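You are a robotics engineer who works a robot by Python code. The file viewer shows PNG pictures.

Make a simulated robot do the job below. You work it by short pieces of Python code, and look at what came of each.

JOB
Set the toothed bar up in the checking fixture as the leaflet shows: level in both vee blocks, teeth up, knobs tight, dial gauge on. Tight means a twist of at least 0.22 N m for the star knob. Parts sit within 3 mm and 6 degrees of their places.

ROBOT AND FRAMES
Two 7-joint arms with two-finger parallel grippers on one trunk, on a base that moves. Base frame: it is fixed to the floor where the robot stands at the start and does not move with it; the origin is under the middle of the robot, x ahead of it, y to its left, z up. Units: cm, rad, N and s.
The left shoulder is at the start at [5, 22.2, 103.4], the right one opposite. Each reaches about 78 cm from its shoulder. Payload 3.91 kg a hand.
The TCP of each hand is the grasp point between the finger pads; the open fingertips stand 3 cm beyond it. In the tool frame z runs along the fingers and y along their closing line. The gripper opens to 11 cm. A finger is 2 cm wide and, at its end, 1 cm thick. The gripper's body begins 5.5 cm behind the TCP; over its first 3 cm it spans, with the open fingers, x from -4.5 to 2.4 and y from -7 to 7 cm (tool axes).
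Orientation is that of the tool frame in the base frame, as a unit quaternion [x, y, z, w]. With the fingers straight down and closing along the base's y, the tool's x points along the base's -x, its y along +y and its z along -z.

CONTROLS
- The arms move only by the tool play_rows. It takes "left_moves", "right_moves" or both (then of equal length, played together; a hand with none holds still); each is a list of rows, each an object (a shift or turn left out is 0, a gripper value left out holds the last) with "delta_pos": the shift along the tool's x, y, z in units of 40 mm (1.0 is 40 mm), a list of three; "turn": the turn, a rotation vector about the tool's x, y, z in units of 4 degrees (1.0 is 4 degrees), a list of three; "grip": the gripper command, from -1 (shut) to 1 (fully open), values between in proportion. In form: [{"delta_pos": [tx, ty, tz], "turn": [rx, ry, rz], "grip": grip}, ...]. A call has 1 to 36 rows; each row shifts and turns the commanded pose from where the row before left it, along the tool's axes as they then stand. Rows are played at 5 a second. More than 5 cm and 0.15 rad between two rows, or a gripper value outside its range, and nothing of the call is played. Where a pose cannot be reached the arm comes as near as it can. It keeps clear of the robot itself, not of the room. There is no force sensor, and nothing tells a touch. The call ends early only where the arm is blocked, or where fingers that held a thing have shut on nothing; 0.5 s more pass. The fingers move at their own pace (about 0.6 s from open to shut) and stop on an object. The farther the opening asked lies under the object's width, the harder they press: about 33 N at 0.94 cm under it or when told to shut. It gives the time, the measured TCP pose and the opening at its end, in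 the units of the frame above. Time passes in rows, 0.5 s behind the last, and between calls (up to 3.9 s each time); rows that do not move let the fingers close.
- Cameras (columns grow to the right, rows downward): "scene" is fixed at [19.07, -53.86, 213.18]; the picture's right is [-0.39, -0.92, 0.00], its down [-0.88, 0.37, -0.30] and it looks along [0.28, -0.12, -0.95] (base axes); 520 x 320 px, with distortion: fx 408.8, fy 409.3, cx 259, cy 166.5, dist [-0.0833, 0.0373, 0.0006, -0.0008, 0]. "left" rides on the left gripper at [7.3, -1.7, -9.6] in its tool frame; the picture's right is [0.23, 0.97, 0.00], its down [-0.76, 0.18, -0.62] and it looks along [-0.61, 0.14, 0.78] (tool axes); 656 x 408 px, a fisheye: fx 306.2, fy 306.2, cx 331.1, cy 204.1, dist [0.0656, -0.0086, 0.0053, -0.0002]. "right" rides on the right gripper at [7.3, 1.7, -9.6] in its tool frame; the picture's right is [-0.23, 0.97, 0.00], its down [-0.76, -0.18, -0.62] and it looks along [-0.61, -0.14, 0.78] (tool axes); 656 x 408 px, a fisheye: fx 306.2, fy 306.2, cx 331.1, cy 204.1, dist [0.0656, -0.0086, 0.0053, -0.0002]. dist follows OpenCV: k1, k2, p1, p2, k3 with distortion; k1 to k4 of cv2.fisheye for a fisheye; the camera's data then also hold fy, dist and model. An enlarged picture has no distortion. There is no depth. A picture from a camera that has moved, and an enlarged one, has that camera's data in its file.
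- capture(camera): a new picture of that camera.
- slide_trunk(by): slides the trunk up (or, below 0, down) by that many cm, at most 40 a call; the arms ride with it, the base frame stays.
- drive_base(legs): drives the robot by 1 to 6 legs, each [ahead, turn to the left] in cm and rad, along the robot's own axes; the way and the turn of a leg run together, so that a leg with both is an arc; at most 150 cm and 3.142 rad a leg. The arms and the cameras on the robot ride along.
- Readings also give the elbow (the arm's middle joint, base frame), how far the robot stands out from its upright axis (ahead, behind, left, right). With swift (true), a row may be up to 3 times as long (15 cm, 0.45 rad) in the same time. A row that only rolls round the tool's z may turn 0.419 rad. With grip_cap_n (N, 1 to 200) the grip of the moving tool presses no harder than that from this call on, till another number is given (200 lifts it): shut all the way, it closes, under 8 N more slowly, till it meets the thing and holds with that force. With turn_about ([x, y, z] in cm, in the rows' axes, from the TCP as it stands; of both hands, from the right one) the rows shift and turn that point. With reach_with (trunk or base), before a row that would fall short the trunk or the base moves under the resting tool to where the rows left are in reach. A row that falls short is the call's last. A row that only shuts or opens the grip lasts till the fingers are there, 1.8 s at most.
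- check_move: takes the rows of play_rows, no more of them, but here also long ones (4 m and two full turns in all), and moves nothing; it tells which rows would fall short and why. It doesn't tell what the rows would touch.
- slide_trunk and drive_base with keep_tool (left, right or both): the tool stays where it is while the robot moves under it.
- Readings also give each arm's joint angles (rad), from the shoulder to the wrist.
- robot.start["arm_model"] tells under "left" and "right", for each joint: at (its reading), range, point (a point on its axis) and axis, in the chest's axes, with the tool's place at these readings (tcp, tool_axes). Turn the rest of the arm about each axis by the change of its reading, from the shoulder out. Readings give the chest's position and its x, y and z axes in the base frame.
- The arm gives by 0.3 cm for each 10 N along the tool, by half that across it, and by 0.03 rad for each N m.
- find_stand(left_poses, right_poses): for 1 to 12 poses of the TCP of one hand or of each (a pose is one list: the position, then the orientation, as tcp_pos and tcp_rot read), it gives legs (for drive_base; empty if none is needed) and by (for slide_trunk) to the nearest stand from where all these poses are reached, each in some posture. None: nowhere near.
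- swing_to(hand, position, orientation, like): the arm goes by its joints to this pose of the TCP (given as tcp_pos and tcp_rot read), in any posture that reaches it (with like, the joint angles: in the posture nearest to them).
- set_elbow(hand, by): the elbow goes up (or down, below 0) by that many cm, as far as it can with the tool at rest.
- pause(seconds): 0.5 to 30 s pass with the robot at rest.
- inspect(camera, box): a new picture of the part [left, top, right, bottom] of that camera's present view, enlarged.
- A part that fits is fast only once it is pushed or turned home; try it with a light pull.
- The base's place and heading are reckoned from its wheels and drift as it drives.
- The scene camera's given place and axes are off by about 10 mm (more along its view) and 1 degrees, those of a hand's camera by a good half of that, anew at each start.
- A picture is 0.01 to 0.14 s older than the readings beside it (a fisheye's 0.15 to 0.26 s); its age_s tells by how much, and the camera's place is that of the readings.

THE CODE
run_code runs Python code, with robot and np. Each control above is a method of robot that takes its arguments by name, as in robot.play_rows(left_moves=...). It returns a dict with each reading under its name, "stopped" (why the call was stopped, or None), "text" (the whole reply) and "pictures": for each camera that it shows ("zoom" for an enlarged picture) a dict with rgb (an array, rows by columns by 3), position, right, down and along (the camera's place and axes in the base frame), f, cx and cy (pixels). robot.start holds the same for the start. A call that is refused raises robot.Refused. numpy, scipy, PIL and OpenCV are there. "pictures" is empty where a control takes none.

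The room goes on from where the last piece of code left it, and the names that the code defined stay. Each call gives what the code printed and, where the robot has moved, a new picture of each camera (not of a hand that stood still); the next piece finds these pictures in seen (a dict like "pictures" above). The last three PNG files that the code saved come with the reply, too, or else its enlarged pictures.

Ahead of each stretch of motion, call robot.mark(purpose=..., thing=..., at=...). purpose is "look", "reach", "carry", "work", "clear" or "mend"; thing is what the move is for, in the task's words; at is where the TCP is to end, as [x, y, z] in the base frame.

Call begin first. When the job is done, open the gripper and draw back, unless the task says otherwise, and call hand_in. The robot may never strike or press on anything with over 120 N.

Request:
begin()

```text
The code runs in /workdir/runs/start0.
time_s: 0.0
left_tcp_pos: [34.0, -3.62, 123.88]
left_tcp_rot: [0.0, 1.0, -0.001, 0.001]
left_gripper_width: 10.97
left_joint angles: [2.655, -0.11, -1.906, 0.812, -0.471, 2.011, -2.15]
left_elbow: [19.54, 17.23, 129.13]
right_tcp_pos: [26.19, -30.58, 120.1]
right_tcp_rot: [0.0, 1.0, 0.0, 0.001]
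right_gripper_width: 11.0
right_joint angles: [0.129, 2.361, 0.585, 1.663, -0.6, 2.011, -2.615]
right_elbow: [3.72, -42.37, 125.67]
trunk travel left (down, up): [-27.6, 20.6]
robot x, y, heading: [-0.32, -0.02, -0.003]
stands out: [38.7, 29.3, 29.3, 49.8]
chest position: [0.0, -0.08, 103.5]
chest axes: [[1.0, 0.0, 0.0], [0.0, 1.0, 0.0], [0.0, 0.0, 1.0]]
at 0 s; pictures: scene, right, left
```

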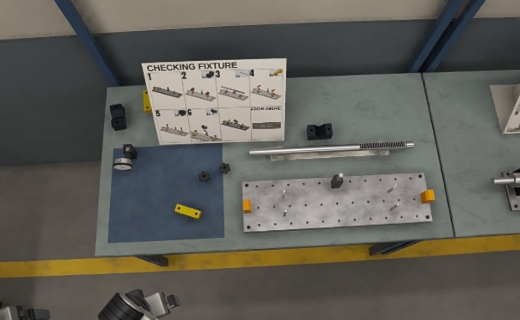

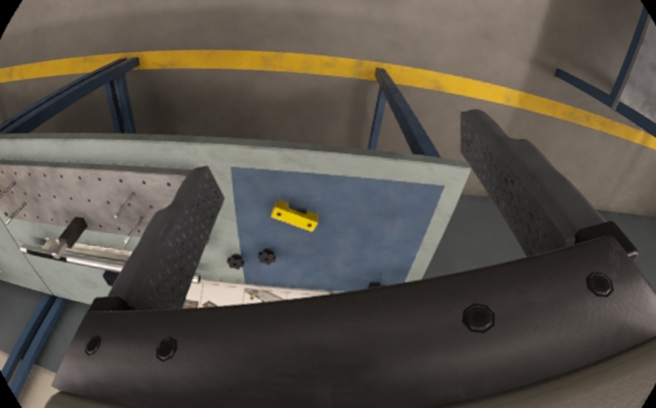

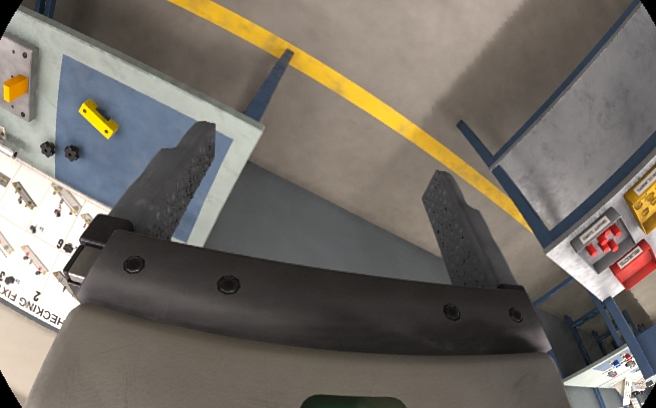

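```python
import numpy as np, cv2
from PIL import Image
print(robot.start.keys())
print(robot.start['text'])
print(robot.start['arm_model'])
r=robot.inspect(camera='scene', box=[135,50,295,150])
z=r['pictures']['zoom']; print({k:v for k,v in z.items() if k!='rgb'}, z['rgb'].shape)
print({k:v for k,v in robot.start['pictures']['scene'].items() if k!='rgb'})
```

```text
dict_keys(['stopped', 'text', 'time_s', 'left_tcp_pos', 'left_tcp_rot', 'left_gripper_width', 'left_joint angles', 'left_elbow', 'right_tcp_pos', 'right_tcp_rot', 'right_gripper_width', 'right_joint angles', 'right_elbow', 'trunk travel left (down, up)', 'robot x, y, heading', 'stands out', 'chest position', 'chest axes', 'pictures', 'arm_model'])
time_s: 0.0
left_tcp_pos: [34.0, -3.62, 123.88]
left_tcp_rot: [0.0, 1.0, -0.001, 0.001]
left_gripper_width: 10.97
left_joint angles: [2.655, -0.11, -1.906, 0.812, -0.471, 2.011, -2.15]
left_elbow: [19.54, 17.23, 129.13]
right_tcp_pos: [26.19, -30.58, 120.1]
right_tcp_rot: [0.0, 1.0, 0.0, 0.001]
right_gripper_width: 11.0
right_joint angles: [0.129, 2.361, 0.585, 1.663, -0.6, 2.011, -2.615]
right_elbow: [3.72, -42.37, 125.67]
trunk travel left (down, up): [-27.6, 20.6]
robot x, y, heading: [-0.32, -0.02, -0.003]
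stands out: [38.7, 29.3, 29.3, 49.8]
chest position: [0.0, -0.08, 103.5]
chest axes: [[1.0, 0.0, 0.0], [0.0, 1.0, 0.0], [0.0, 0.0, 1.0]]
{'left': {'at': [2.65447, -0.10996, -1.90573, 0.81123, -0.47089, 2.00992, -2.14972], 'range': [[-1.15192, 2.96706], [-0.40143, 2.56563], [-2.56563, 2.56563], [0.03491, 2.51327], [-2.86234, 2.86234], [-2.00713, 2.00713], [-3.00197, 3.00197]], 'point': [[5.0, 15.78, 0.0], [5.0, 22.22, 0.0], [9.15, 21.24, 7.84], [19.33, 17.08, 25.65], [24.24, 11.25, 31.19], [33.95, -3.56, 39.55], [33.96, -3.57, 34.05]], 'axis': [[0.0, -1.0, 0.0], [-0.8837, 0.0, 0.4681], [-0.4653, 0.1097, -0.8783], [0.8514, 0.3267, -0.4103], [-0.4958, 0.7562, -0.4269], [0.8363, 0.5483, -0.0001], [-0.001, 0.0017, 1.0]], 'slides': [False, False, False, False, False, False, False], 'tcp': [33.97, -3.6, 20.55], 'tool_axes': [[-1.0, -0.0014, -0.001], [-0.0014, 1.0, -0.0017], [0.001, -0.0017, -1.0]]}, 'right': {'at': [0.1295, 2.36073, 0.58434, 1.66347, -0.59987, 2.00992, -2.61398], 'range': [[-1.15192, 2.96706], [-0.40143, 2.56563], [-2.56563, 2.56563], [0.03491, 2.51327], [-2.86234, 2.86234], [-2.00713, 2.00713], [-3.00197, 3.00197]], 'point': [[5.0, -15.78, 0.0], [5.0, -22.22, 0.0], [4.18, -28.51, 6.29], [3.82, -42.39, 21.95], [10.99, -39.52, 27.36], [26.31, -30.6, 35.7], [26.31, -30.6, 30.2]], 'axis': [[0.0, -1.0, 0.0], [-0.9916, 0.0, -0.1292], [-0.0918, -0.7038, 0.7044], [-0.6229, 0.5925, 0.5109], [0.7821, 0.4553, 0.4255], [-0.5031, 0.8642, -0.0001], [0.0004, 0.0001, -1.0]], 'slides': [False, False, False, False, False, False, False], 'tcp': [26.31, -30.6, 16.7], 'tool_axes': [[-1.0, 0.0005, -0.0004], [0.0005, 1.0, 0.0001], [0.0004, 0.0001, -1.0]]}}
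{'position': array([ 19.07, -53.86, 213.18]), 'right': array([-0.3863, -0.9224,  0.    ]), 'down': array([-0.8787,  0.368 , -0.3041]), 'along': array([ 0.2805, -0.1175, -0.9526]), 'f': 1292.9, 'cx': 401.3, 'cy': 373.2, 'age_s': 0.122} (321, 520, 3)
{'position': array([ 19.07, -53.86, 213.18]), 'right': array([-0.3863, -0.9224,  0.    ]), 'down': array([-0.8787,  0.368 , -0.3041]), 'along': array([ 0.2805, -0.1175, -0.9526]), 'f': 408.8, 'cx': 259.0, 'cy': 166.5, 'fy': 409.3, 'dist': array([-0.0833,  0.0373,  0.0006, -0.0008,  0.    ]), 'model': 'radial', 'age_s': 0.122}
at 0 s; pictures: 002_zoom.png
```

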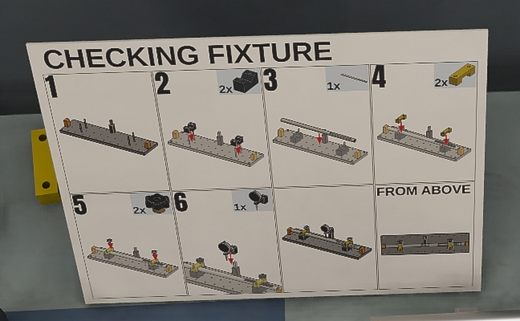

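```python
def zoom(cam, box, name=None, scale=2):
    r=robot.inspect(camera=cam, box=box)
    z=r['pictures']['zoom']
    if name:
        im=Image.fromarray(z['rgb']); im=im.resize((im.width*scale, im.height*scale), Image.LANCZOS); im.save(name)
    return z
z1=zoom('scene',[144,66,216,110],'a.png')
z2=zoom('scene',[214,66,288,110],'b.png')
z3=zoom('scene',[150,104,222,148],'c.png')
```

```text
at 0 s; pictures: a.png, b.png, c.png
```

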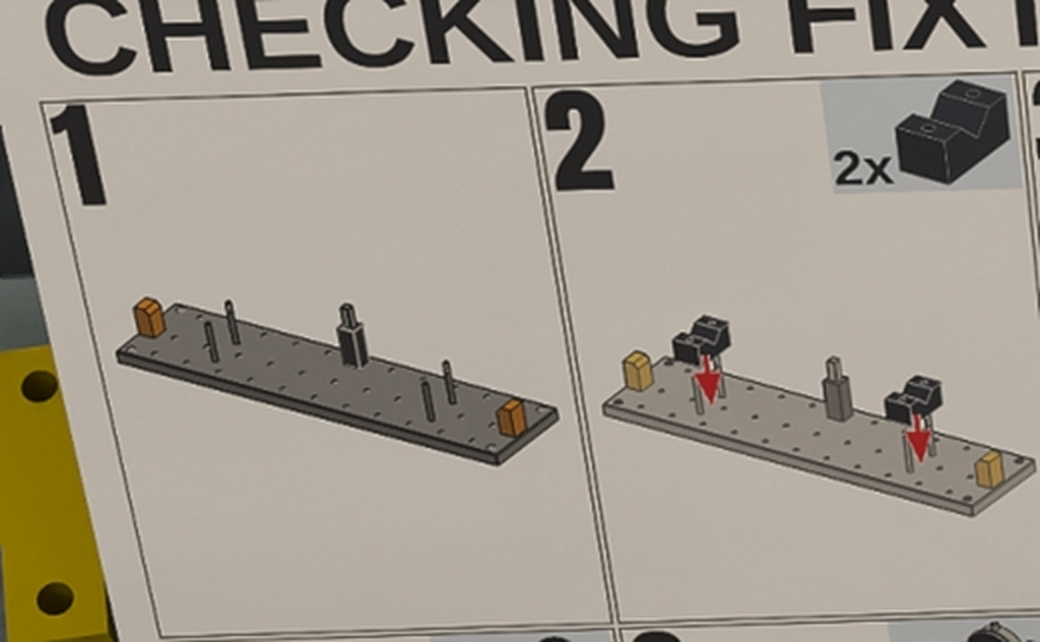

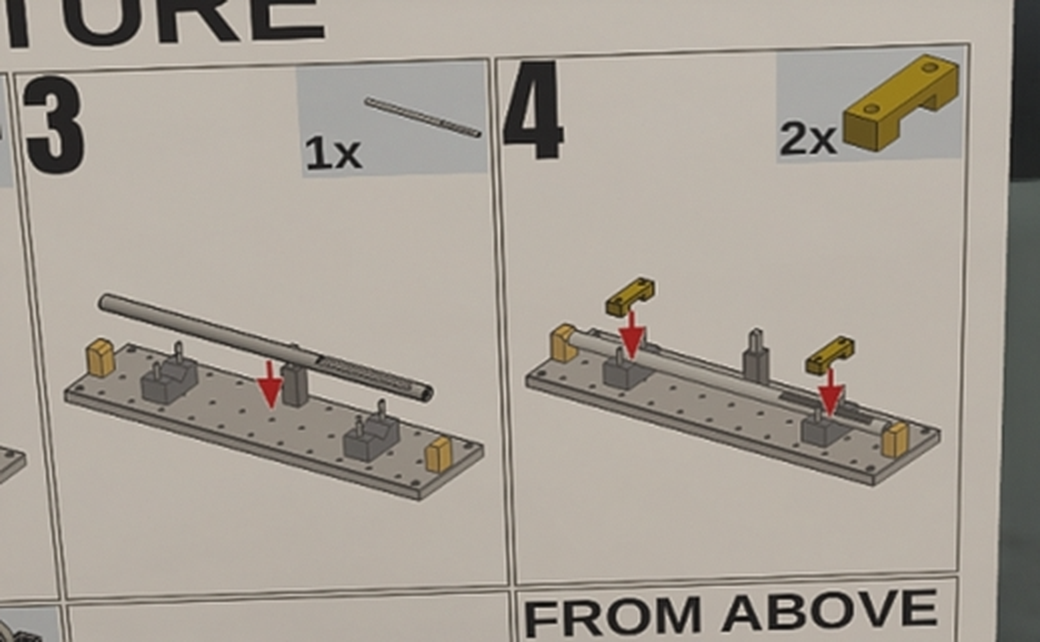

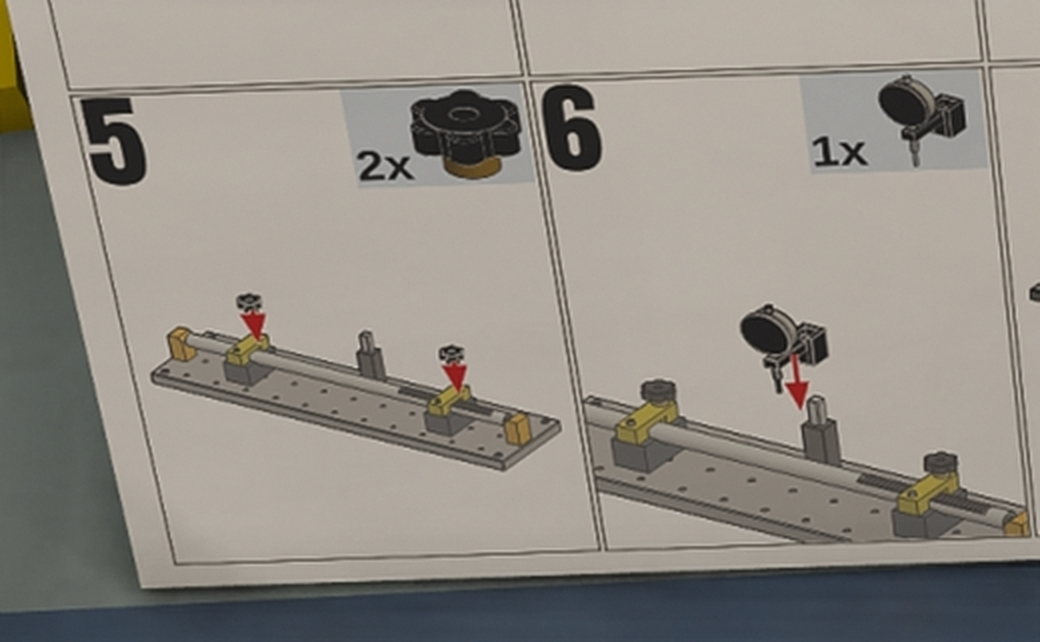

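```python
z4=zoom('scene',[216,102,288,146],'a.png')
z5=zoom('scene',[235,110,345,240],'b.png')
z6=zoom('scene',[335,110,450,240],'c.png')
```

```text
at 0 s; pictures: a.png, b.png, c.png
```

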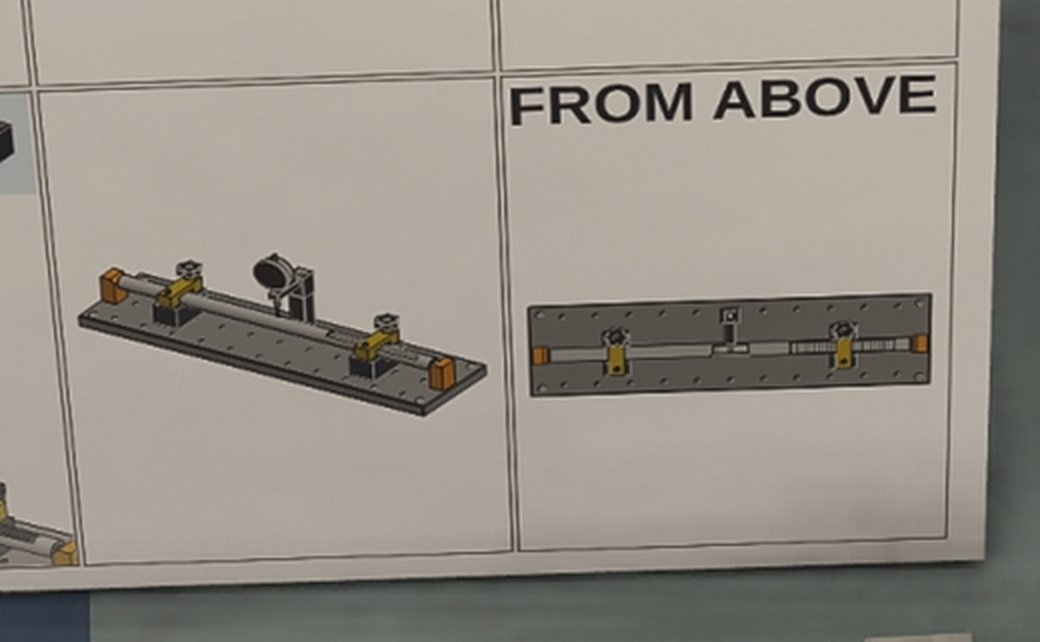

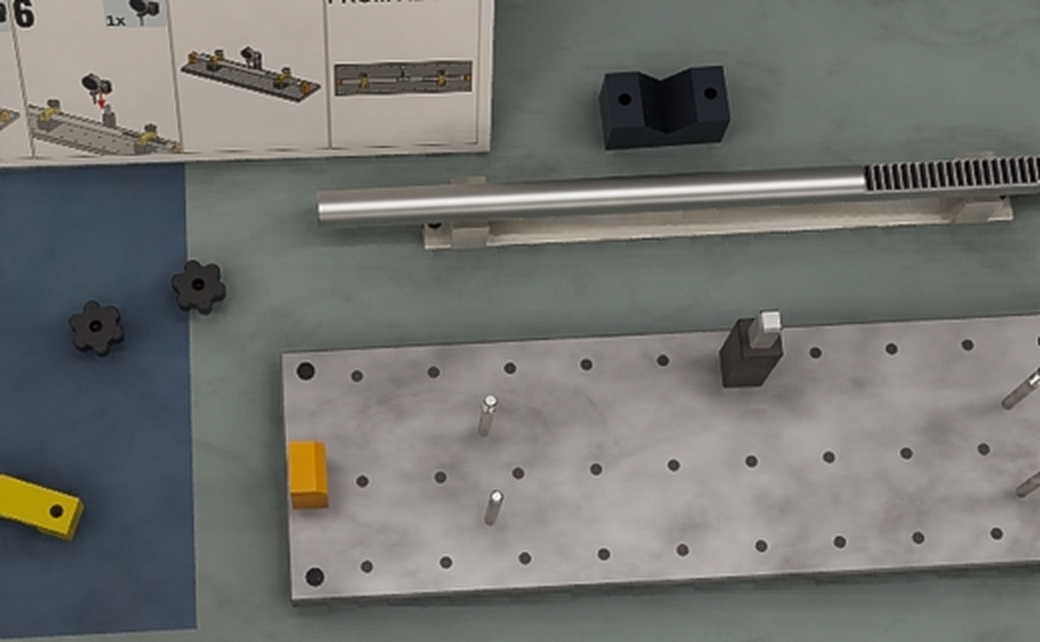

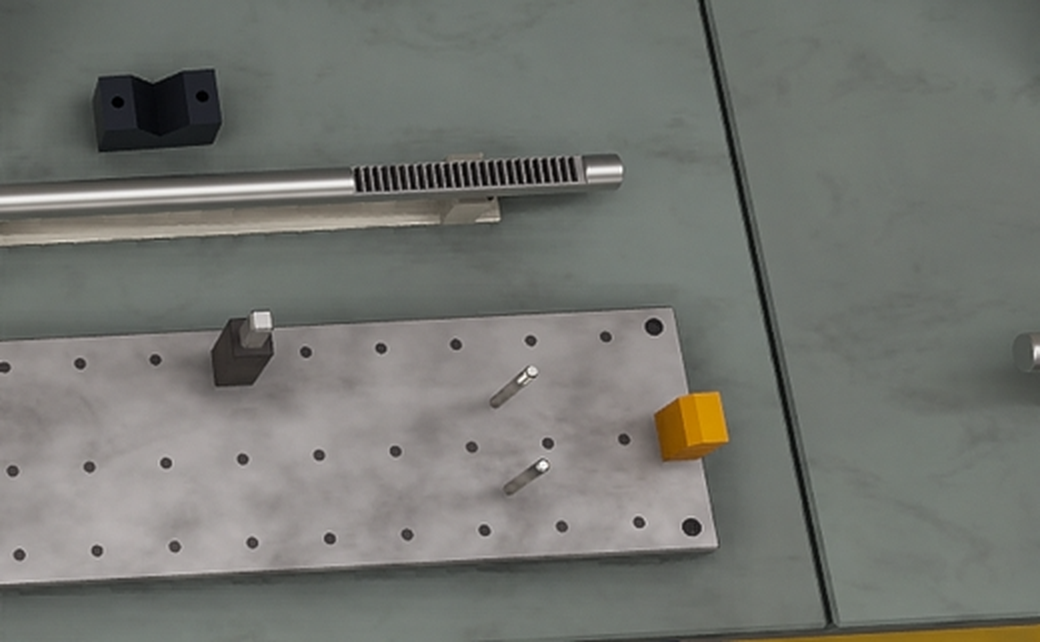

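```python
z7=zoom('scene',[95,80,175,135],'a.png')
z8=zoom('scene',[95,135,160,180],'b.png')
z9=zoom('scene',[165,155,265,225],'c.png')
```

```text
at 0 s; pictures: a.png, b.png, c.png
```

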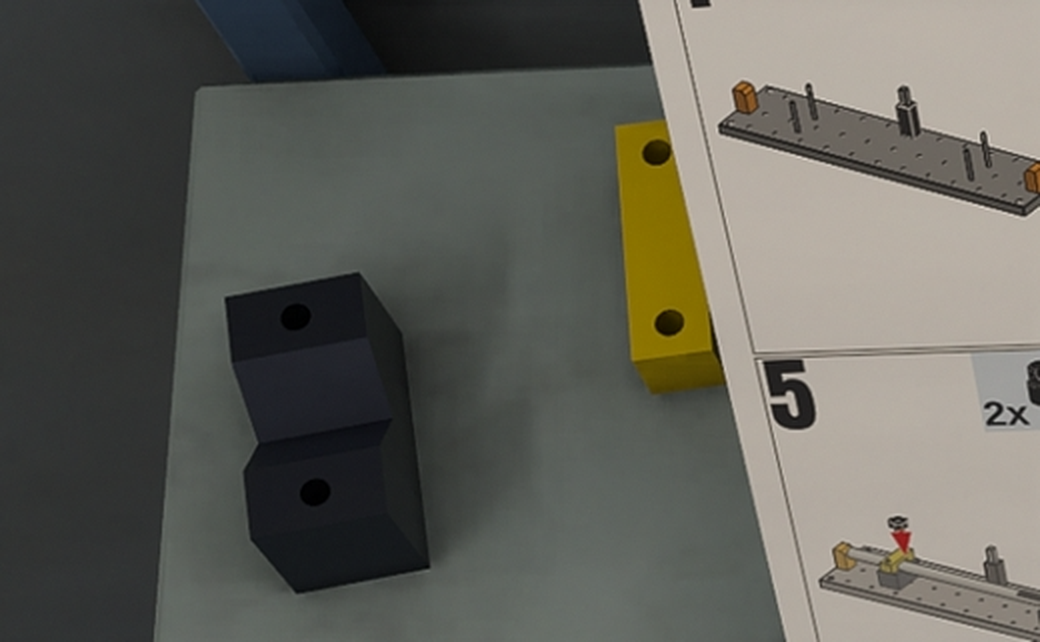

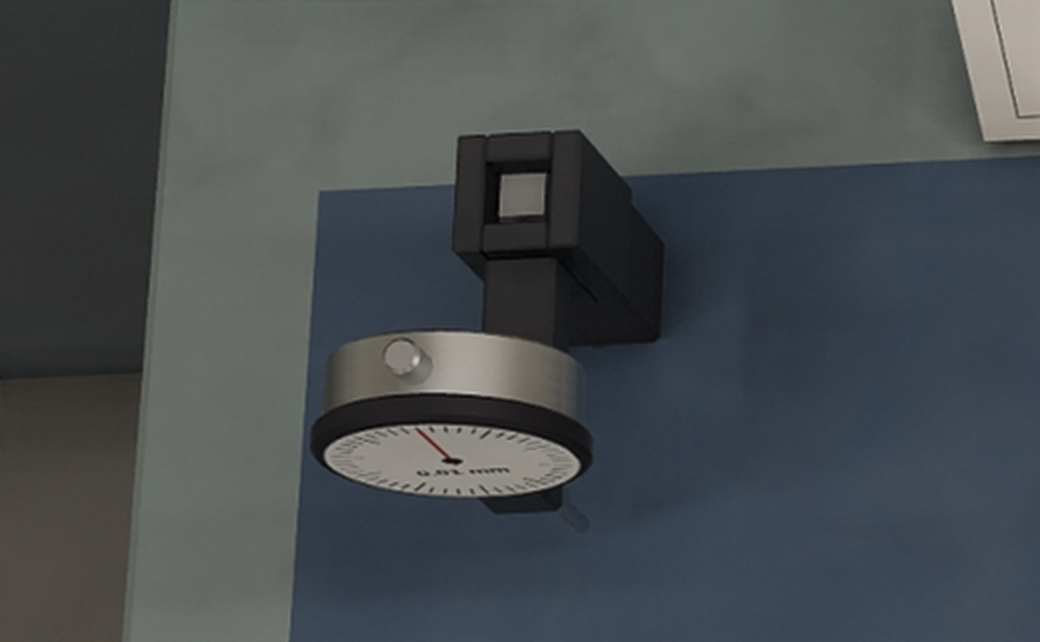

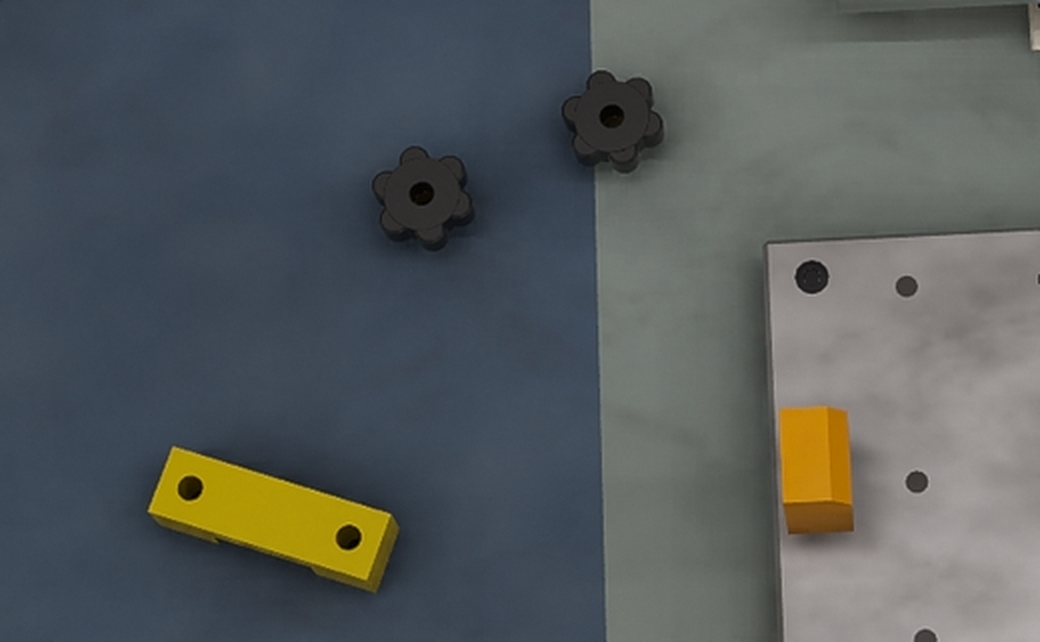

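```python
from scipy.spatial.transform import Rotation as Rot
def camR(p): return np.array([p['right'],p['down'],p['along']],float).T
def undist(p,uv):
    uv=np.array(uv,float).reshape(-1,1,2)
    K=np.array([[p['f'],0,p['cx']],[0,p.get('fy',p['f']),p['cy']],[0,0,1.]])
    m=p.get('model')
    if m is None: return (uv.reshape(-1,2)-[p['cx'],p['cy']])/p['f']
    if m=='radial': return cv2.undistortPoints(uv,K,np.array(p['dist'],float)).reshape(-1,2)
    return cv2.fisheye.undistortPoints(uv,K,np.array(p['dist'],float)[:4]).reshape(-1,2)
def ray(p,uv):
    n=undist(p,uv)[0]; d=camR(p)@np.array([n[0],n[1],1.]); return np.array(p['position'],float), d/np.linalg.norm(d)
def onz(p,uv,z):
    o,d=ray(p,uv); return o+d*(z-o[2])/d[2]
def tri(rays):
    A=np.zeros((3,3));b=np.zeros(3)
    for o,d in rays:
        M=np.eye(3)-np.outer(d,d);A+=M;b+=M@o
    x=np.linalg.solve(A,b)
    return x,[float(np.linalg.norm((np.eye(3)-np.outer(d,d))@(x-o))) for o,d in rays]
def u2(uv,s=2): return (np.array(uv,float)+.5)/s-.5
np.set_printoptions(precision=3,suppress=True,linewidth=160)
S0=robot.start['pictures']
print({k:v for k,v in S0['right'].items() if k!='rgb'})
zr=zoom('right',[210,170,370,280],'a.png')
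zl=zoom('left',[0,40,200,180],'b.png')
zr2=zoom('right',[0,150,210,290],'c.png')
print({k:v for k,v in zr.items() if k!='rgb'},zr['rgb'].shape)
```

```text
{'position': array([ 19.02, -28.99, 129.73]), 'right': array([ 0.229,  0.974, -0.   ]), 'down': array([ 0.762, -0.178,  0.623]), 'along': array([ 0.606, -0.143, -0.782]), 'f': 306.2, 'cx': 331.1, 'cy': 204.1, 'fy': 306.2, 'dist': array([ 0.066, -0.009,  0.005, -0.   ]), 'model': 'fisheye', 'age_s': 0.218}
{'position': array([ 19.02, -28.99, 129.73]), 'right': array([ 0.229,  0.974, -0.   ]), 'down': array([ 0.762, -0.178,  0.623]), 'along': array([ 0.606, -0.143, -0.782]), 'f': 1192.8, 'cx': 501.3, 'cy': 240.2, 'age_s': 0.218} (656, 656, 3)
at 0 s; pictures: a.png, b.png, c.png
```

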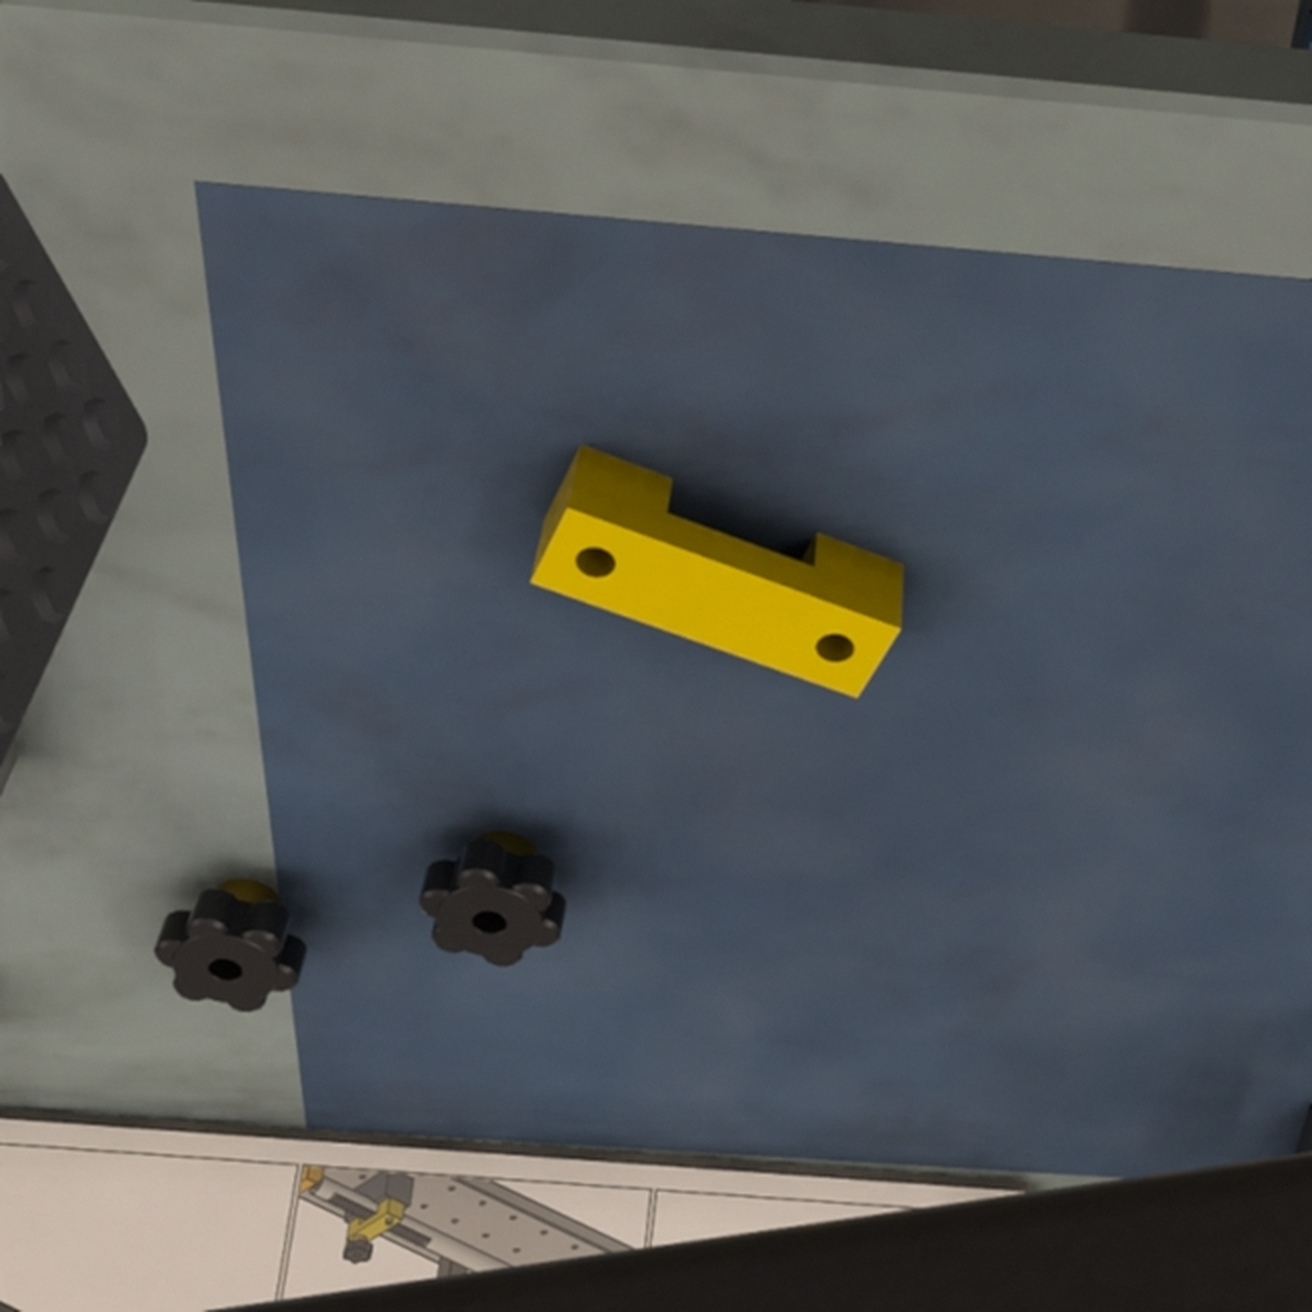

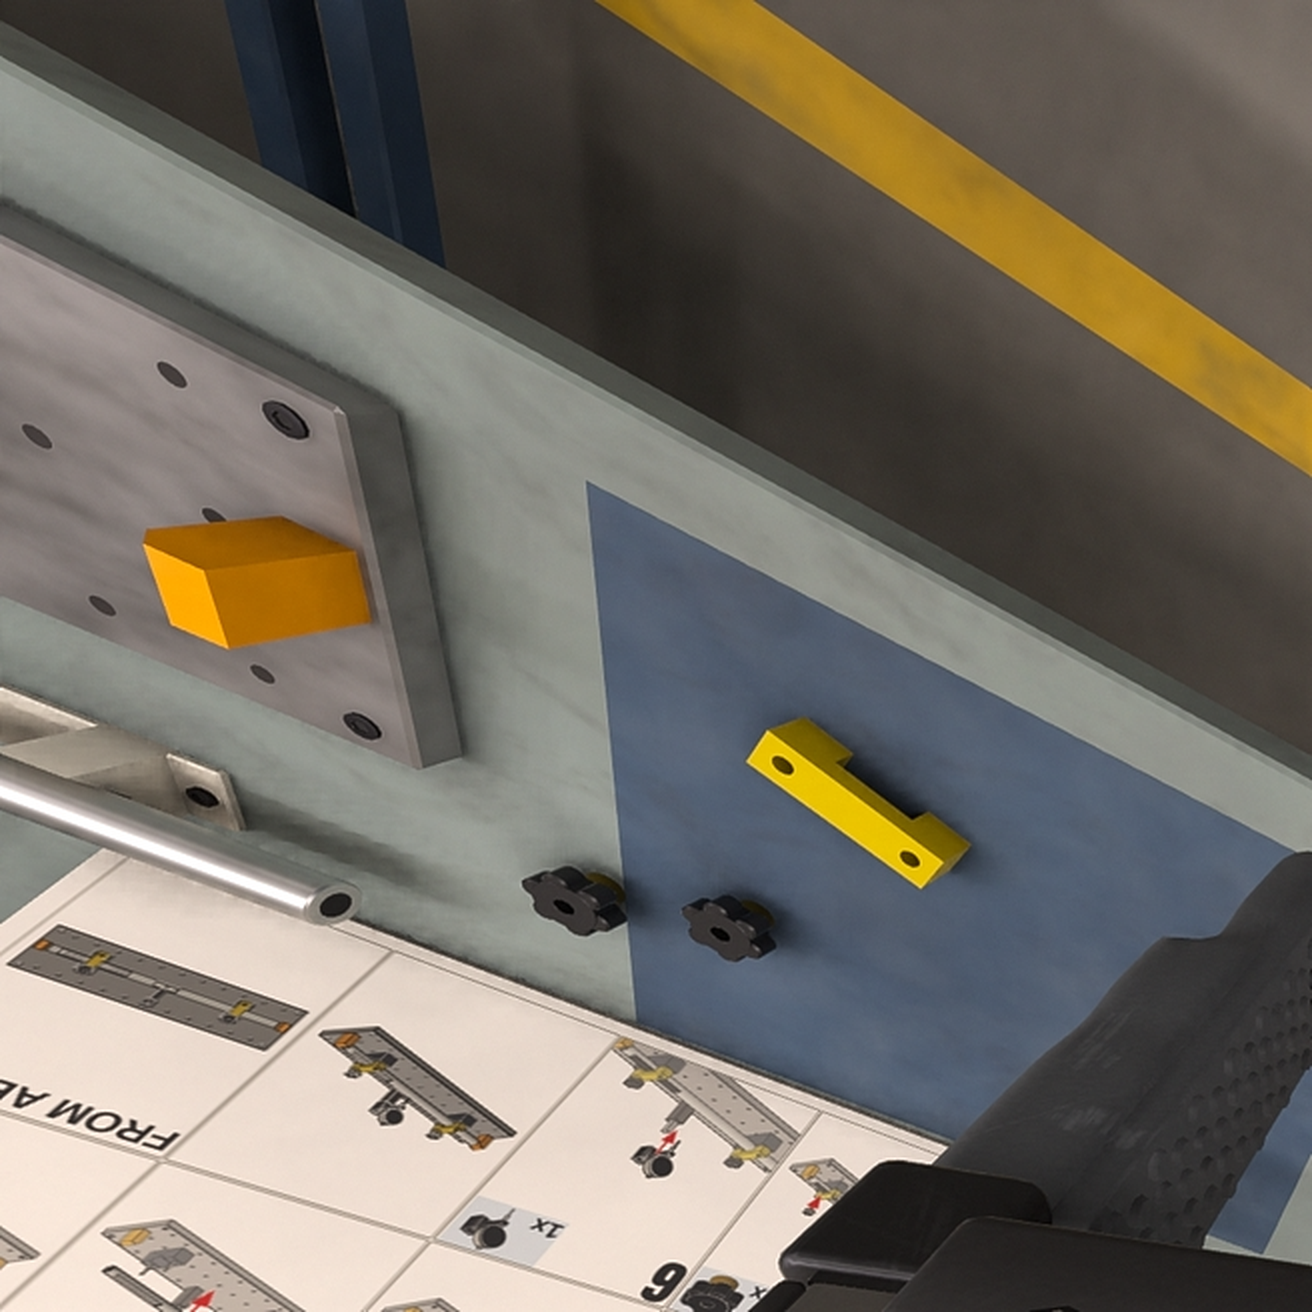

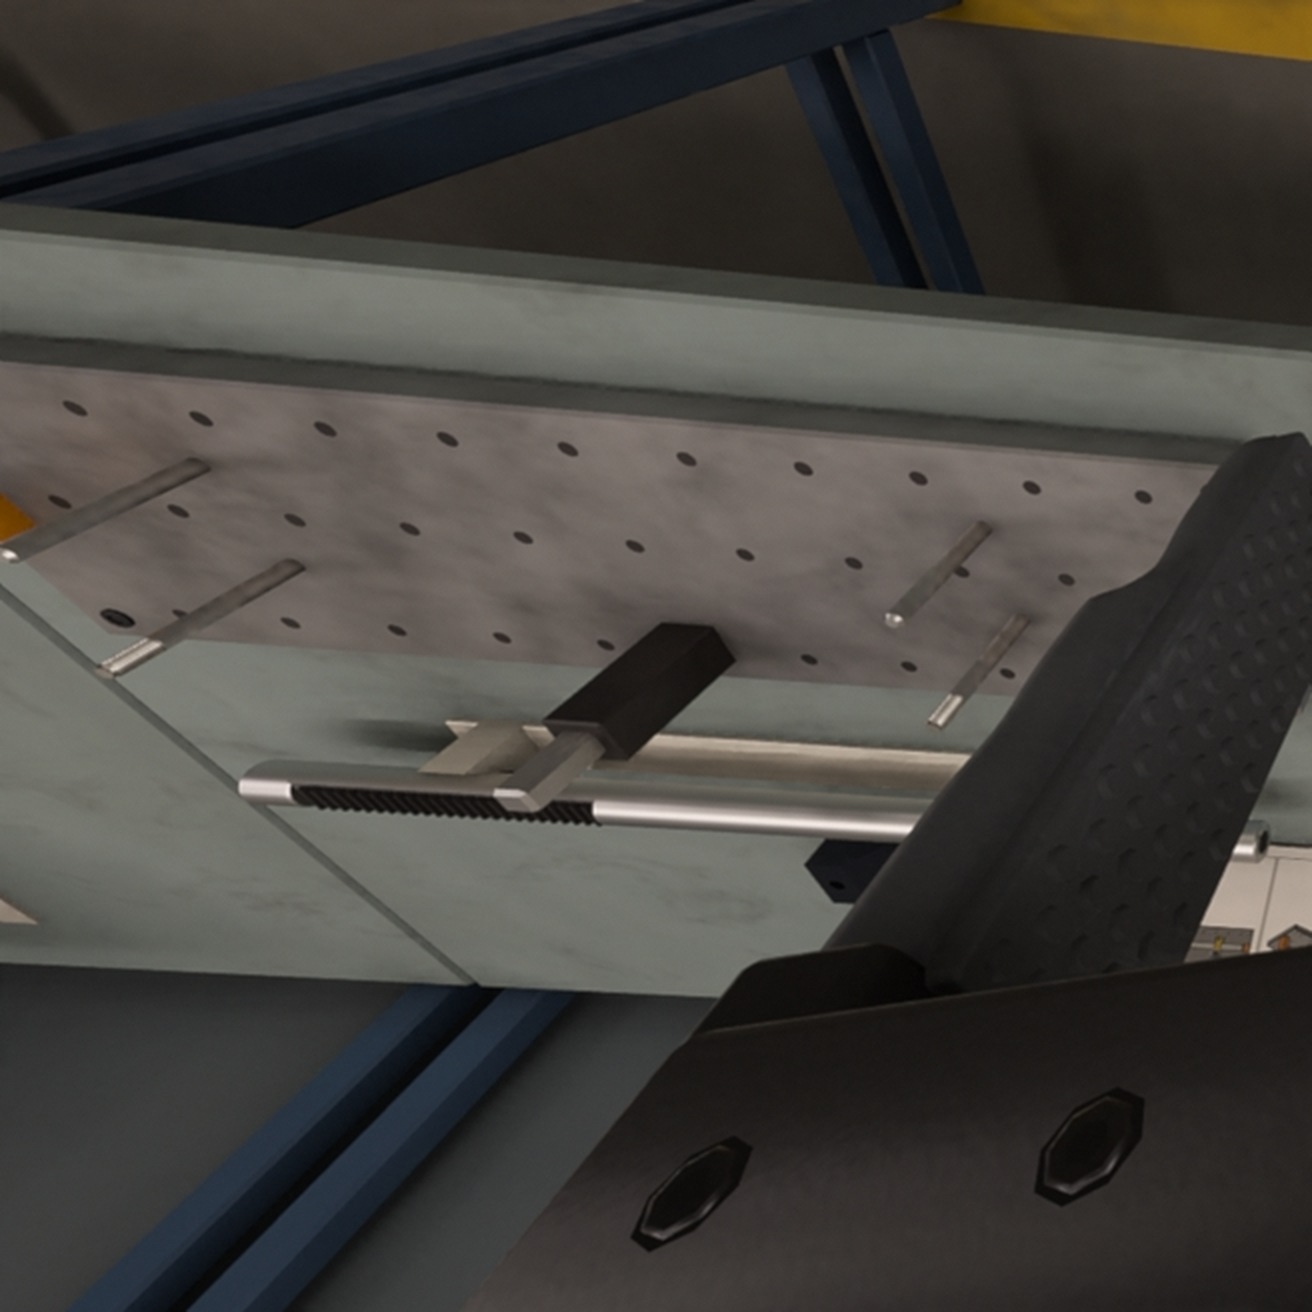

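```python
obs={
 'strapA_h1':[(z9,(348,537)),(zr,(595,562)),(zl,(783,764))],
 'strapA_h2':[(z9,(190,487)),(zr,(834,648)),(zl,(910,859))],
 'knob1':[(z9,(422,193)),(zr,(489,921)),(zl,(721,934))],
 'knob2':[(z9,(612,116)),(zr,(225,968)),(zl,(564,907))],
 'matcorner':[(z5,(197,629)),(zr,(195,181)),(zl,(586,481))],
 'boltFL':[(z5,(315,577)),(zl,(286,420))],
 'boltBL':[(z5,(306,371)),(zl,(362,726))],
 'studLF_top':[(z5,(497,496)),(zr2,(893,621))],
 'studLB_top':[(z5,(490,401)),(zr2,(935,724))],
 'studLF_bot':[(z5,(492,520)),(zr2,(984,526))],
 'studLB_bot':[(z5,(484,431)),(zr2,(1021,619))],
 'studRF_top':[(z6,(543,465)),(zr2,(8,556))],
 'studRB_top':[(z6,(532,371)),(zr2,(106,673))],
 'studRF_bot':[(z6,(509,490)),(zr2,(200,464))],
 'studRB_bot':[(z6,(495,403)),(zr2,(294,565))],
 'post_top':[(z5,(770,320)),(zr2,(517,801))],
 'boltBR':[(z6,(654,327)),(zr2,(117,618))],
 'barL':[(z5,(319,208)),(zl,(336,905))],
}
for k,v in obs.items():
    x,e=tri([ray(p,u2(uv)) for p,uv in v]); print(k,x,np.round(e,2))
```

```text
strapA_h1 [ 49.811 -45.22   89.611] [0.88 0.46 0.75]
strapA_h2 [ 53.411 -40.832  89.712] [0.86 0.41 0.73]
knob1 [ 60.072 -51.585  89.809] [0.91 0.52 0.78]
knob2 [ 60.162 -58.661  89.843] [0.93 0.55 0.82]
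matcorner [ 40.114 -50.77   87.198] [0.97 0.45 0.86]
boltFL [ 39.863 -58.65   88.983] [0.85 0.85]
boltBL [ 52.25  -63.026  89.093] [0.82 0.82]
studLF_top [ 38.361 -69.907  97.282] [0.43 0.43]
studLB_top [ 43.618 -71.721  97.896] [0.42 0.42]
studLF_bot [ 38.259 -69.918  90.66 ] [0.5 0.5]
studLB_bot [ 43.511 -71.667  90.938] [0.48 0.48]
studRF_top [  27.331 -100.942   97.459] [0.52 0.52]
studRB_top [  32.597 -102.734   98.307] [0.52 0.52]
studRF_bot [  27.222 -100.848   90.965] [0.56 0.56]
studRB_bot [  32.506 -102.621   91.111] [0.56 0.56]
post_top [ 41.169 -88.279 101.001] [0.46 0.46]
boltBR [  33.018 -114.365   91.243] [0.59 0.59]
barL [ 61.58  -67.775  90.657] [0.78 0.78]
at 0 s; pictures: none, as the robot has not moved
```

```python
def proj(p,X):
    X=np.array(X,float).reshape(-1,3); c=(X-np.array(p['position']))@camR(p)
    m=p.get('model')
    K=np.array([[p['f'],0,p['cx']],[0,p.get('fy',p['f']),p['cy']],[0,0,1.]])
    if m is None: return c[:,:2]/c[:,2:]*p['f']+[p['cx'],p['cy']]
    if m=='radial': return cv2.projectPoints(c,np.zeros(3),np.zeros(3),K,np.array(p['dist'],float))[0].reshape(-1,2)
    return cv2.fisheye.projectPoints(c.reshape(-1,1,3),np.zeros(3),np.zeros(3),K,np.array(p['dist'],float)[:4])[0].reshape(-1,2)
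def mosaic(cam,box,step,F):
    # pinhole mosaic of enlarged pictures
    l,t,r_,b=box; tiles=[]
    nx=int(np.ceil((r_-l)/(step[0]*0.92))); ny=int(np.ceil((b-t)/(step[1]*0.92)))
    xs=np.linspace(l,r_-step[0],nx) if nx>1 else [l]; ys=np.linspace(t,b-step[1],ny) if ny>1 else [t]
    for y in ys:
        for x in xs:
            tiles.append(robot.inspect(camera=cam,box=[int(x),int(y),int(x+step[0]),int(y+step[1])])['pictures']['zoom'])
    lo=np.min([[(0-p['cx'])/p['f'],(0-p['cy'])/p['f']] for p in tiles],0)
    hi=np.max([[(p['rgb'].shape[1]-p['cx'])/p['f'],(p['rgb'].shape[0]-p['cy'])/p['f']] for p in tiles],0)
    W,H=((hi-lo)*F).astype(int); cx,cy=-lo*F
    acc=np.zeros((H,W,3),np.float32); ww=np.zeros((H,W),np.float32)
    for p in tiles:
        s=F/p['f']; M=np.array([[s,0,cx-s*p['cx']],[0,s,cy-s*p['cy']]])
        h,w=p['rgb'].shape[:2]
        wy=np.minimum(np.arange(h),np.arange(h)[::-1]); wx=np.minimum(np.arange(w),np.arange(w)[::-1])
        wt=np.clip(np.minimum.outer(wy,wx)-2,0,None).astype(np.float32)**2
        wt=cv2.warpAffine(wt,M,(W,H)); acc+=cv2.warpAffine(p['rgb'].astype(np.float32),M,(W,H),flags=cv2.INTER_CUBIC)*wt[...,None]; ww+=wt
    out={k:tiles[0][k] for k in ('position','right','down','along')}
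    out.update(rgb=np.clip(acc/np.maximum(ww,1e-6)[...,None],0,255).astype(np.uint8),f=F,cx=cx,cy=cy)
    return out
import time; t0=time.time()
M0=mosaic('scene',[85,50,460,270],(86,53),2450.)
print(M0['rgb'].shape, time.time()-t0)
Image.fromarray(M0['rgb']).save('m0.png')
```

```text
(1352, 2299, 3) 11.393248081207275
at 0 s; pictures: none, as the robot has not moved
```

View /workdir/runs/start0/m0.png

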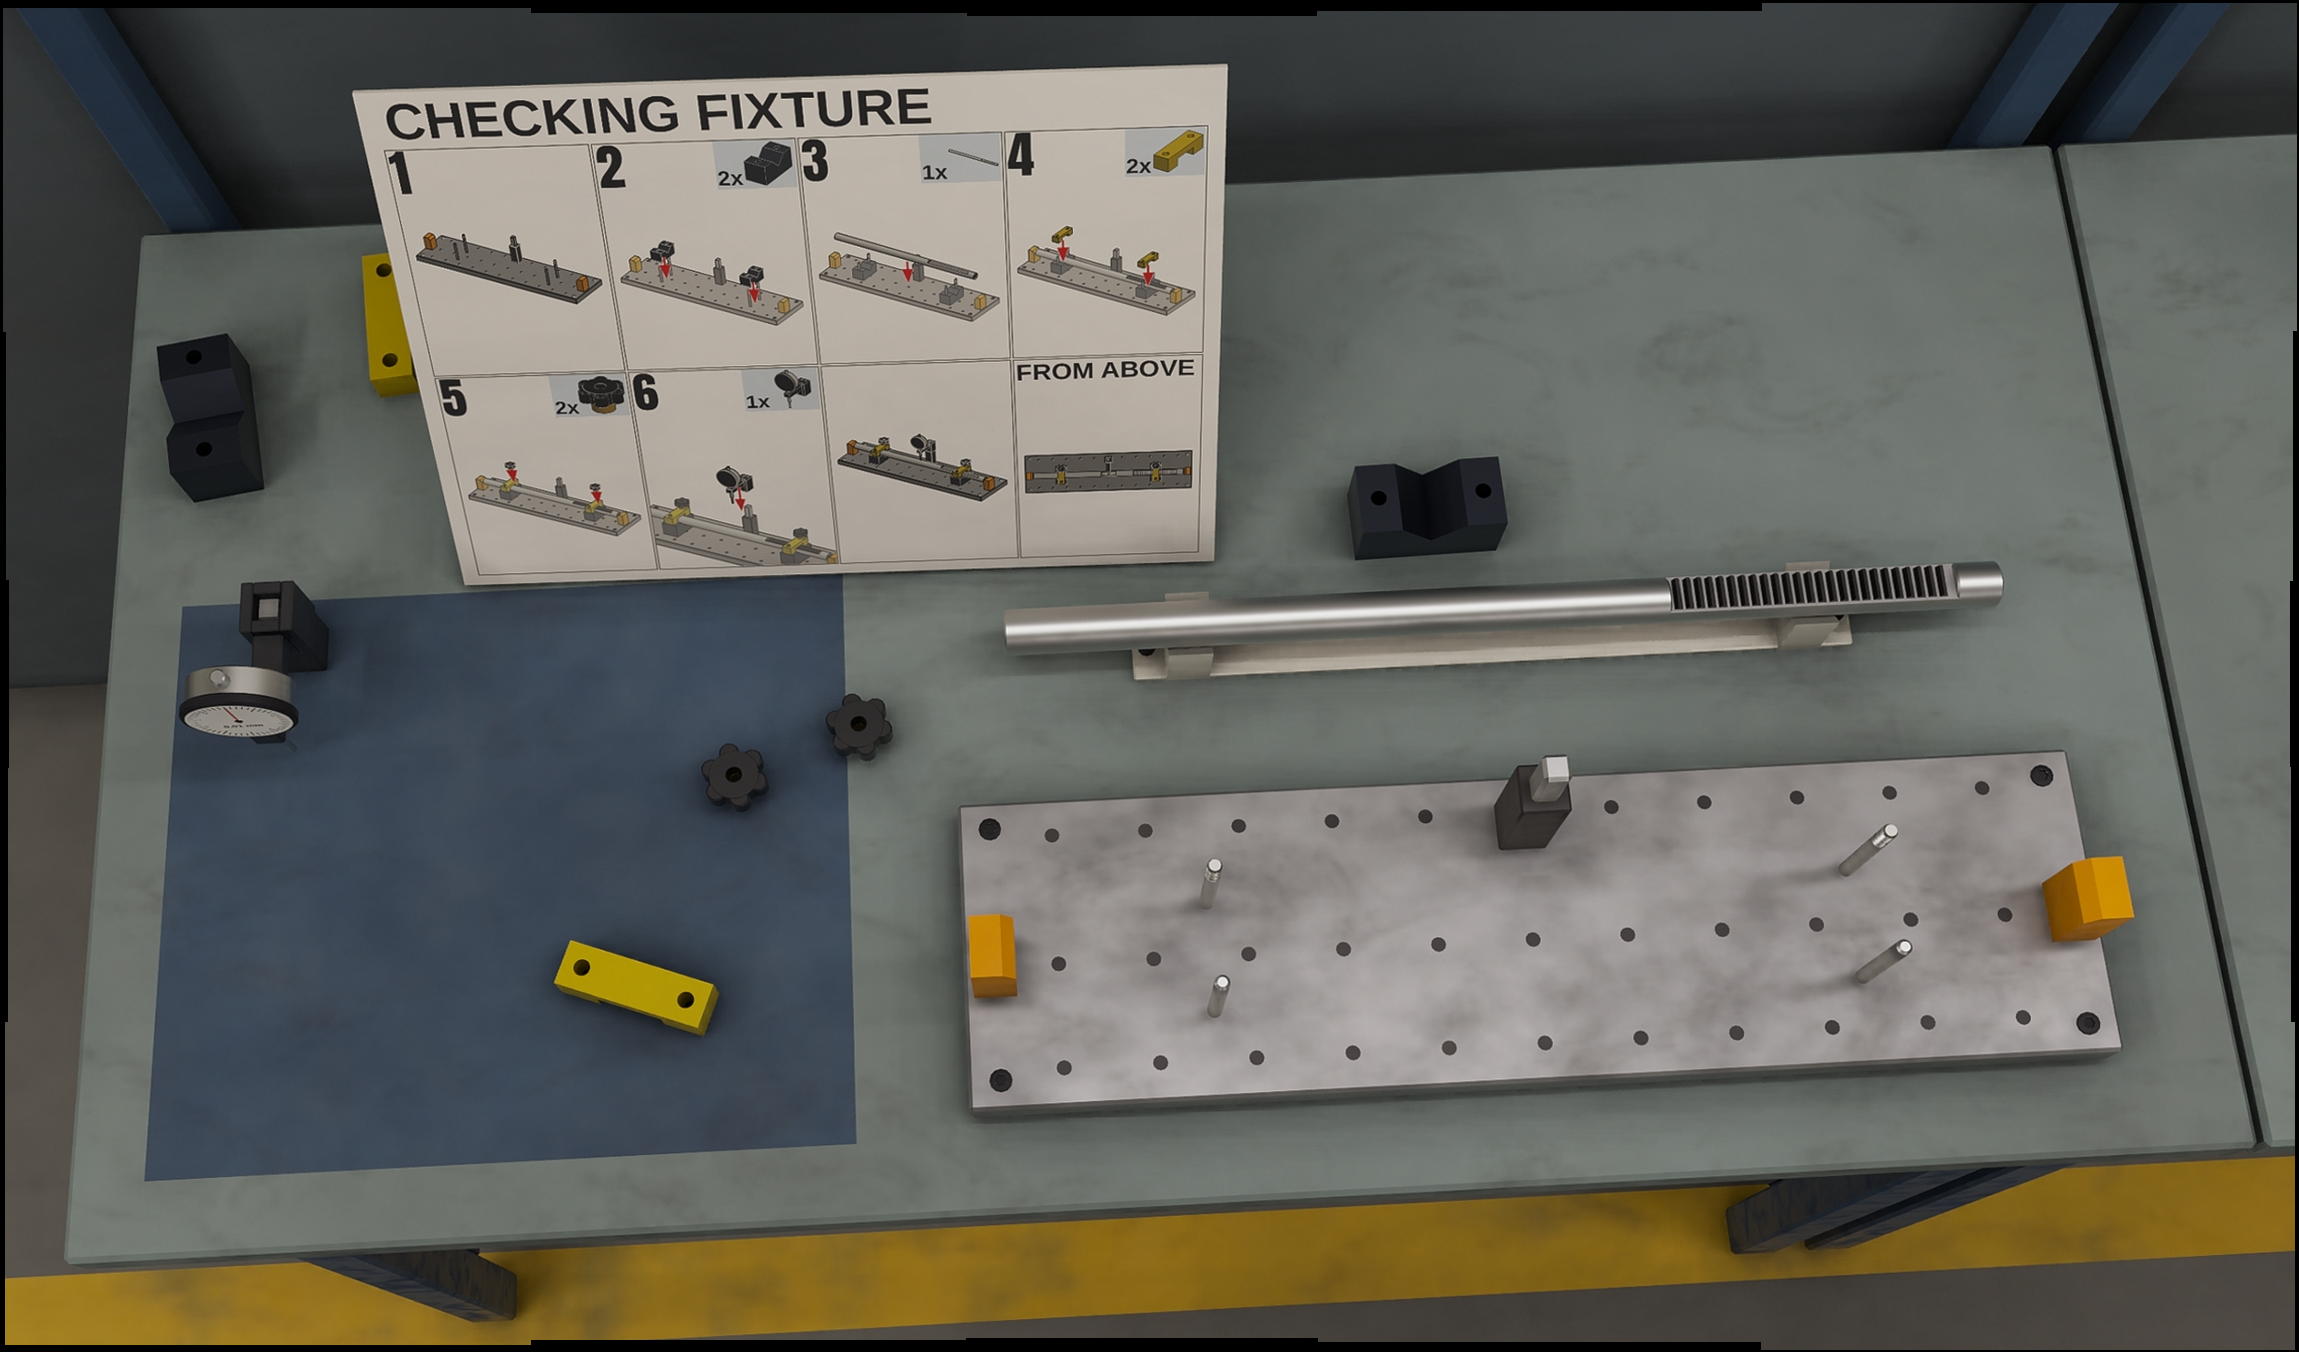

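```python
from scipy.optimize import least_squares
from scipy import ndimage as ndi
def blob(img,uv,r,dark=True,ch=None):
    # subpixel centre of a dark blob near uv by radial edge search + ellipse fit
    g=img.astype(np.float32).mean(2) if ch is None else img[...,ch].astype(np.float32)
    c=np.array(uv,float)
    x0,y0=int(c[0]-3*r),int(c[1]-3*r)
    if c[0]-1.5*r<0 or c[1]-1.5*r<0 or c[0]+1.5*r>=g.shape[1] or c[1]+1.5*r>=g.shape[0]: return None
    for it in range(3):
        ang=np.linspace(0,2*np.pi,48,endpoint=False); rr=np.arange(0.25*r,1.7*r,0.25)
        X=c[0]+np.outer(np.cos(ang),rr);Y=c[1]+np.outer(np.sin(ang),rr)
        v=ndi.map_coordinates(g,[Y,X],order=1,mode='nearest')
        d=ndi.gaussian_filter1d(v,3,axis=1,order=1)*(1 if dark else -1)
        k=d.argmax(1); pts=np.c_[X[np.arange(48),k],Y[np.arange(48),k]].astype(np.float32)
        keep=np.ones(48,bool)
        for j in range(3):
            (ex,ey),(a,b),th=cv2.fitEllipse(pts[keep])
            t=np.radians(th); q=(pts-[ex,ey])@np.array([[np.cos(t),-np.sin(t)],[np.sin(t),np.cos(t)]])
            e=(np.hypot(q[:,0]/(a/2+1e-6),q[:,1]/(b/2+1e-6))-1)*(a+b)/4
            keep=np.abs(e)<max(0.5,2.5*np.median(np.abs(e)))
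            if keep.sum()<10: return None
        c=np.array([ex,ey])
        if np.linalg.norm(c-uv)>2*r: return None
    return c,(a,b,th),float(np.sqrt(np.mean(e**2))),float(np.median(d.max(1)))
rows={1:[(1052,835),(1145,830),(1238,825),(1332,821),(1425,816),None,(1611,806),(1704,802),(1797,797),(1889,792),(1982,787)],
0:[(1058,963),(1153,958),(1248,953),(1343,949),(1438,944),(1533,939),(1627,934),(1722,929),(1816,924),(1910,919),(2004,914)],
-1:[(1064,1067),(1160,1062),(1256,1057),(1353,1052),(1449,1047),(1545,1042),(1641,1037),(1736,1032),(1832,1027),(1928,1022),(2023,1017)]}
H0=[]
for i,l in rows.items():
    for j,uv in enumerate(l):
        if uv is None: continue
        b=blob(M0['rgb'],uv,7.5); H0.append((i,5-j,b[0]))
def mkcam(p,R,t):
    q=dict(p); q.update(position=np.array(t,float),right=R[:,0],down=R[:,1],along=R[:,2]); return q
def Rz(a): return Rot.from_rotvec([0,0,a]).as_matrix()
def orth(R):
    u,s,vt=np.linalg.svd(R); return u@vt
R0=Rz(0.35)@orth(camR(M0)); t0=Rz(0.35)@(M0['position']-np.array([35,-86,90]))
def res(x):
    c=mkcam(M0,Rot.from_rotvec(x[:3]).as_matrix()@R0,x[3:6])
    return (proj(c,[[i*x[6],j*5,0] for i,j,_ in H0])-np.array([h[2] for h in H0])).ravel()
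s=least_squares(res,np.r_[0,0,0,t0,6.5]); print(s.x,np.degrees(s.x[:3]),np.std(s.fun),t0)
print(np.sqrt(np.diag(np.linalg.inv(s.jac.T@s.jac)))*np.std(s.fun))
SCR=Rot.from_rotvec(s.x[:3]).as_matrix()@R0; SCt=s.x[3:6]
MP=mkcam(M0,SCR,SCt)
for n,uv in dict(bBL=(989,829),bFL=(1001,1080),bBR=(2041,775),bFR=(2088,1023),cBL=(959,806),cFL=(972,1108),cBR=(2065,750),cFR=(2121,1047),sLB=(1207,903),sLF=(1215,1012),sRB=(1846,871),sRF=(1863,977),postFL=(1499,850),postFR=(1546,848),stopL=(1017,996),stopR=(2052,942)).items(): print(n,onz(MP,uv,0))
```

```text
[ -0.007   0.026  -0.008 -23.829  27.086 126.609   6.164] [-0.422  1.484 -0.462] 4.667669373409556 [-25.985  24.729 123.18 ]
[0.023 0.039 0.005 5.051 2.885 1.279 0.083]
bBL [ 6.946 28.257  0.   ]
bFL [-6.382 28.252  0.   ]
bBR [  6.961 -28.228   0.   ]
bFR [ -6.441 -28.458   0.   ]
cBL [ 8.287 29.794  0.   ]
cFL [-7.738 29.809  0.   ]
cBR [  8.275 -29.754   0.   ]
cFR [ -7.777 -29.962   0.   ]
sLB [ 2.34  16.974  0.   ]
sLF [-3.447 16.968  0.   ]
sRB [  2.278 -16.992   0.   ]
sRF [ -3.411 -17.066   0.   ]
postFL [4.382 1.287 0.   ]
postFR [ 4.359 -1.22   0.   ]
stopL [-2.063 27.213  0.   ]
stopR [ -2.09  -27.296   0.   ]
at 0 s; pictures: none, as the robot has not moved
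```

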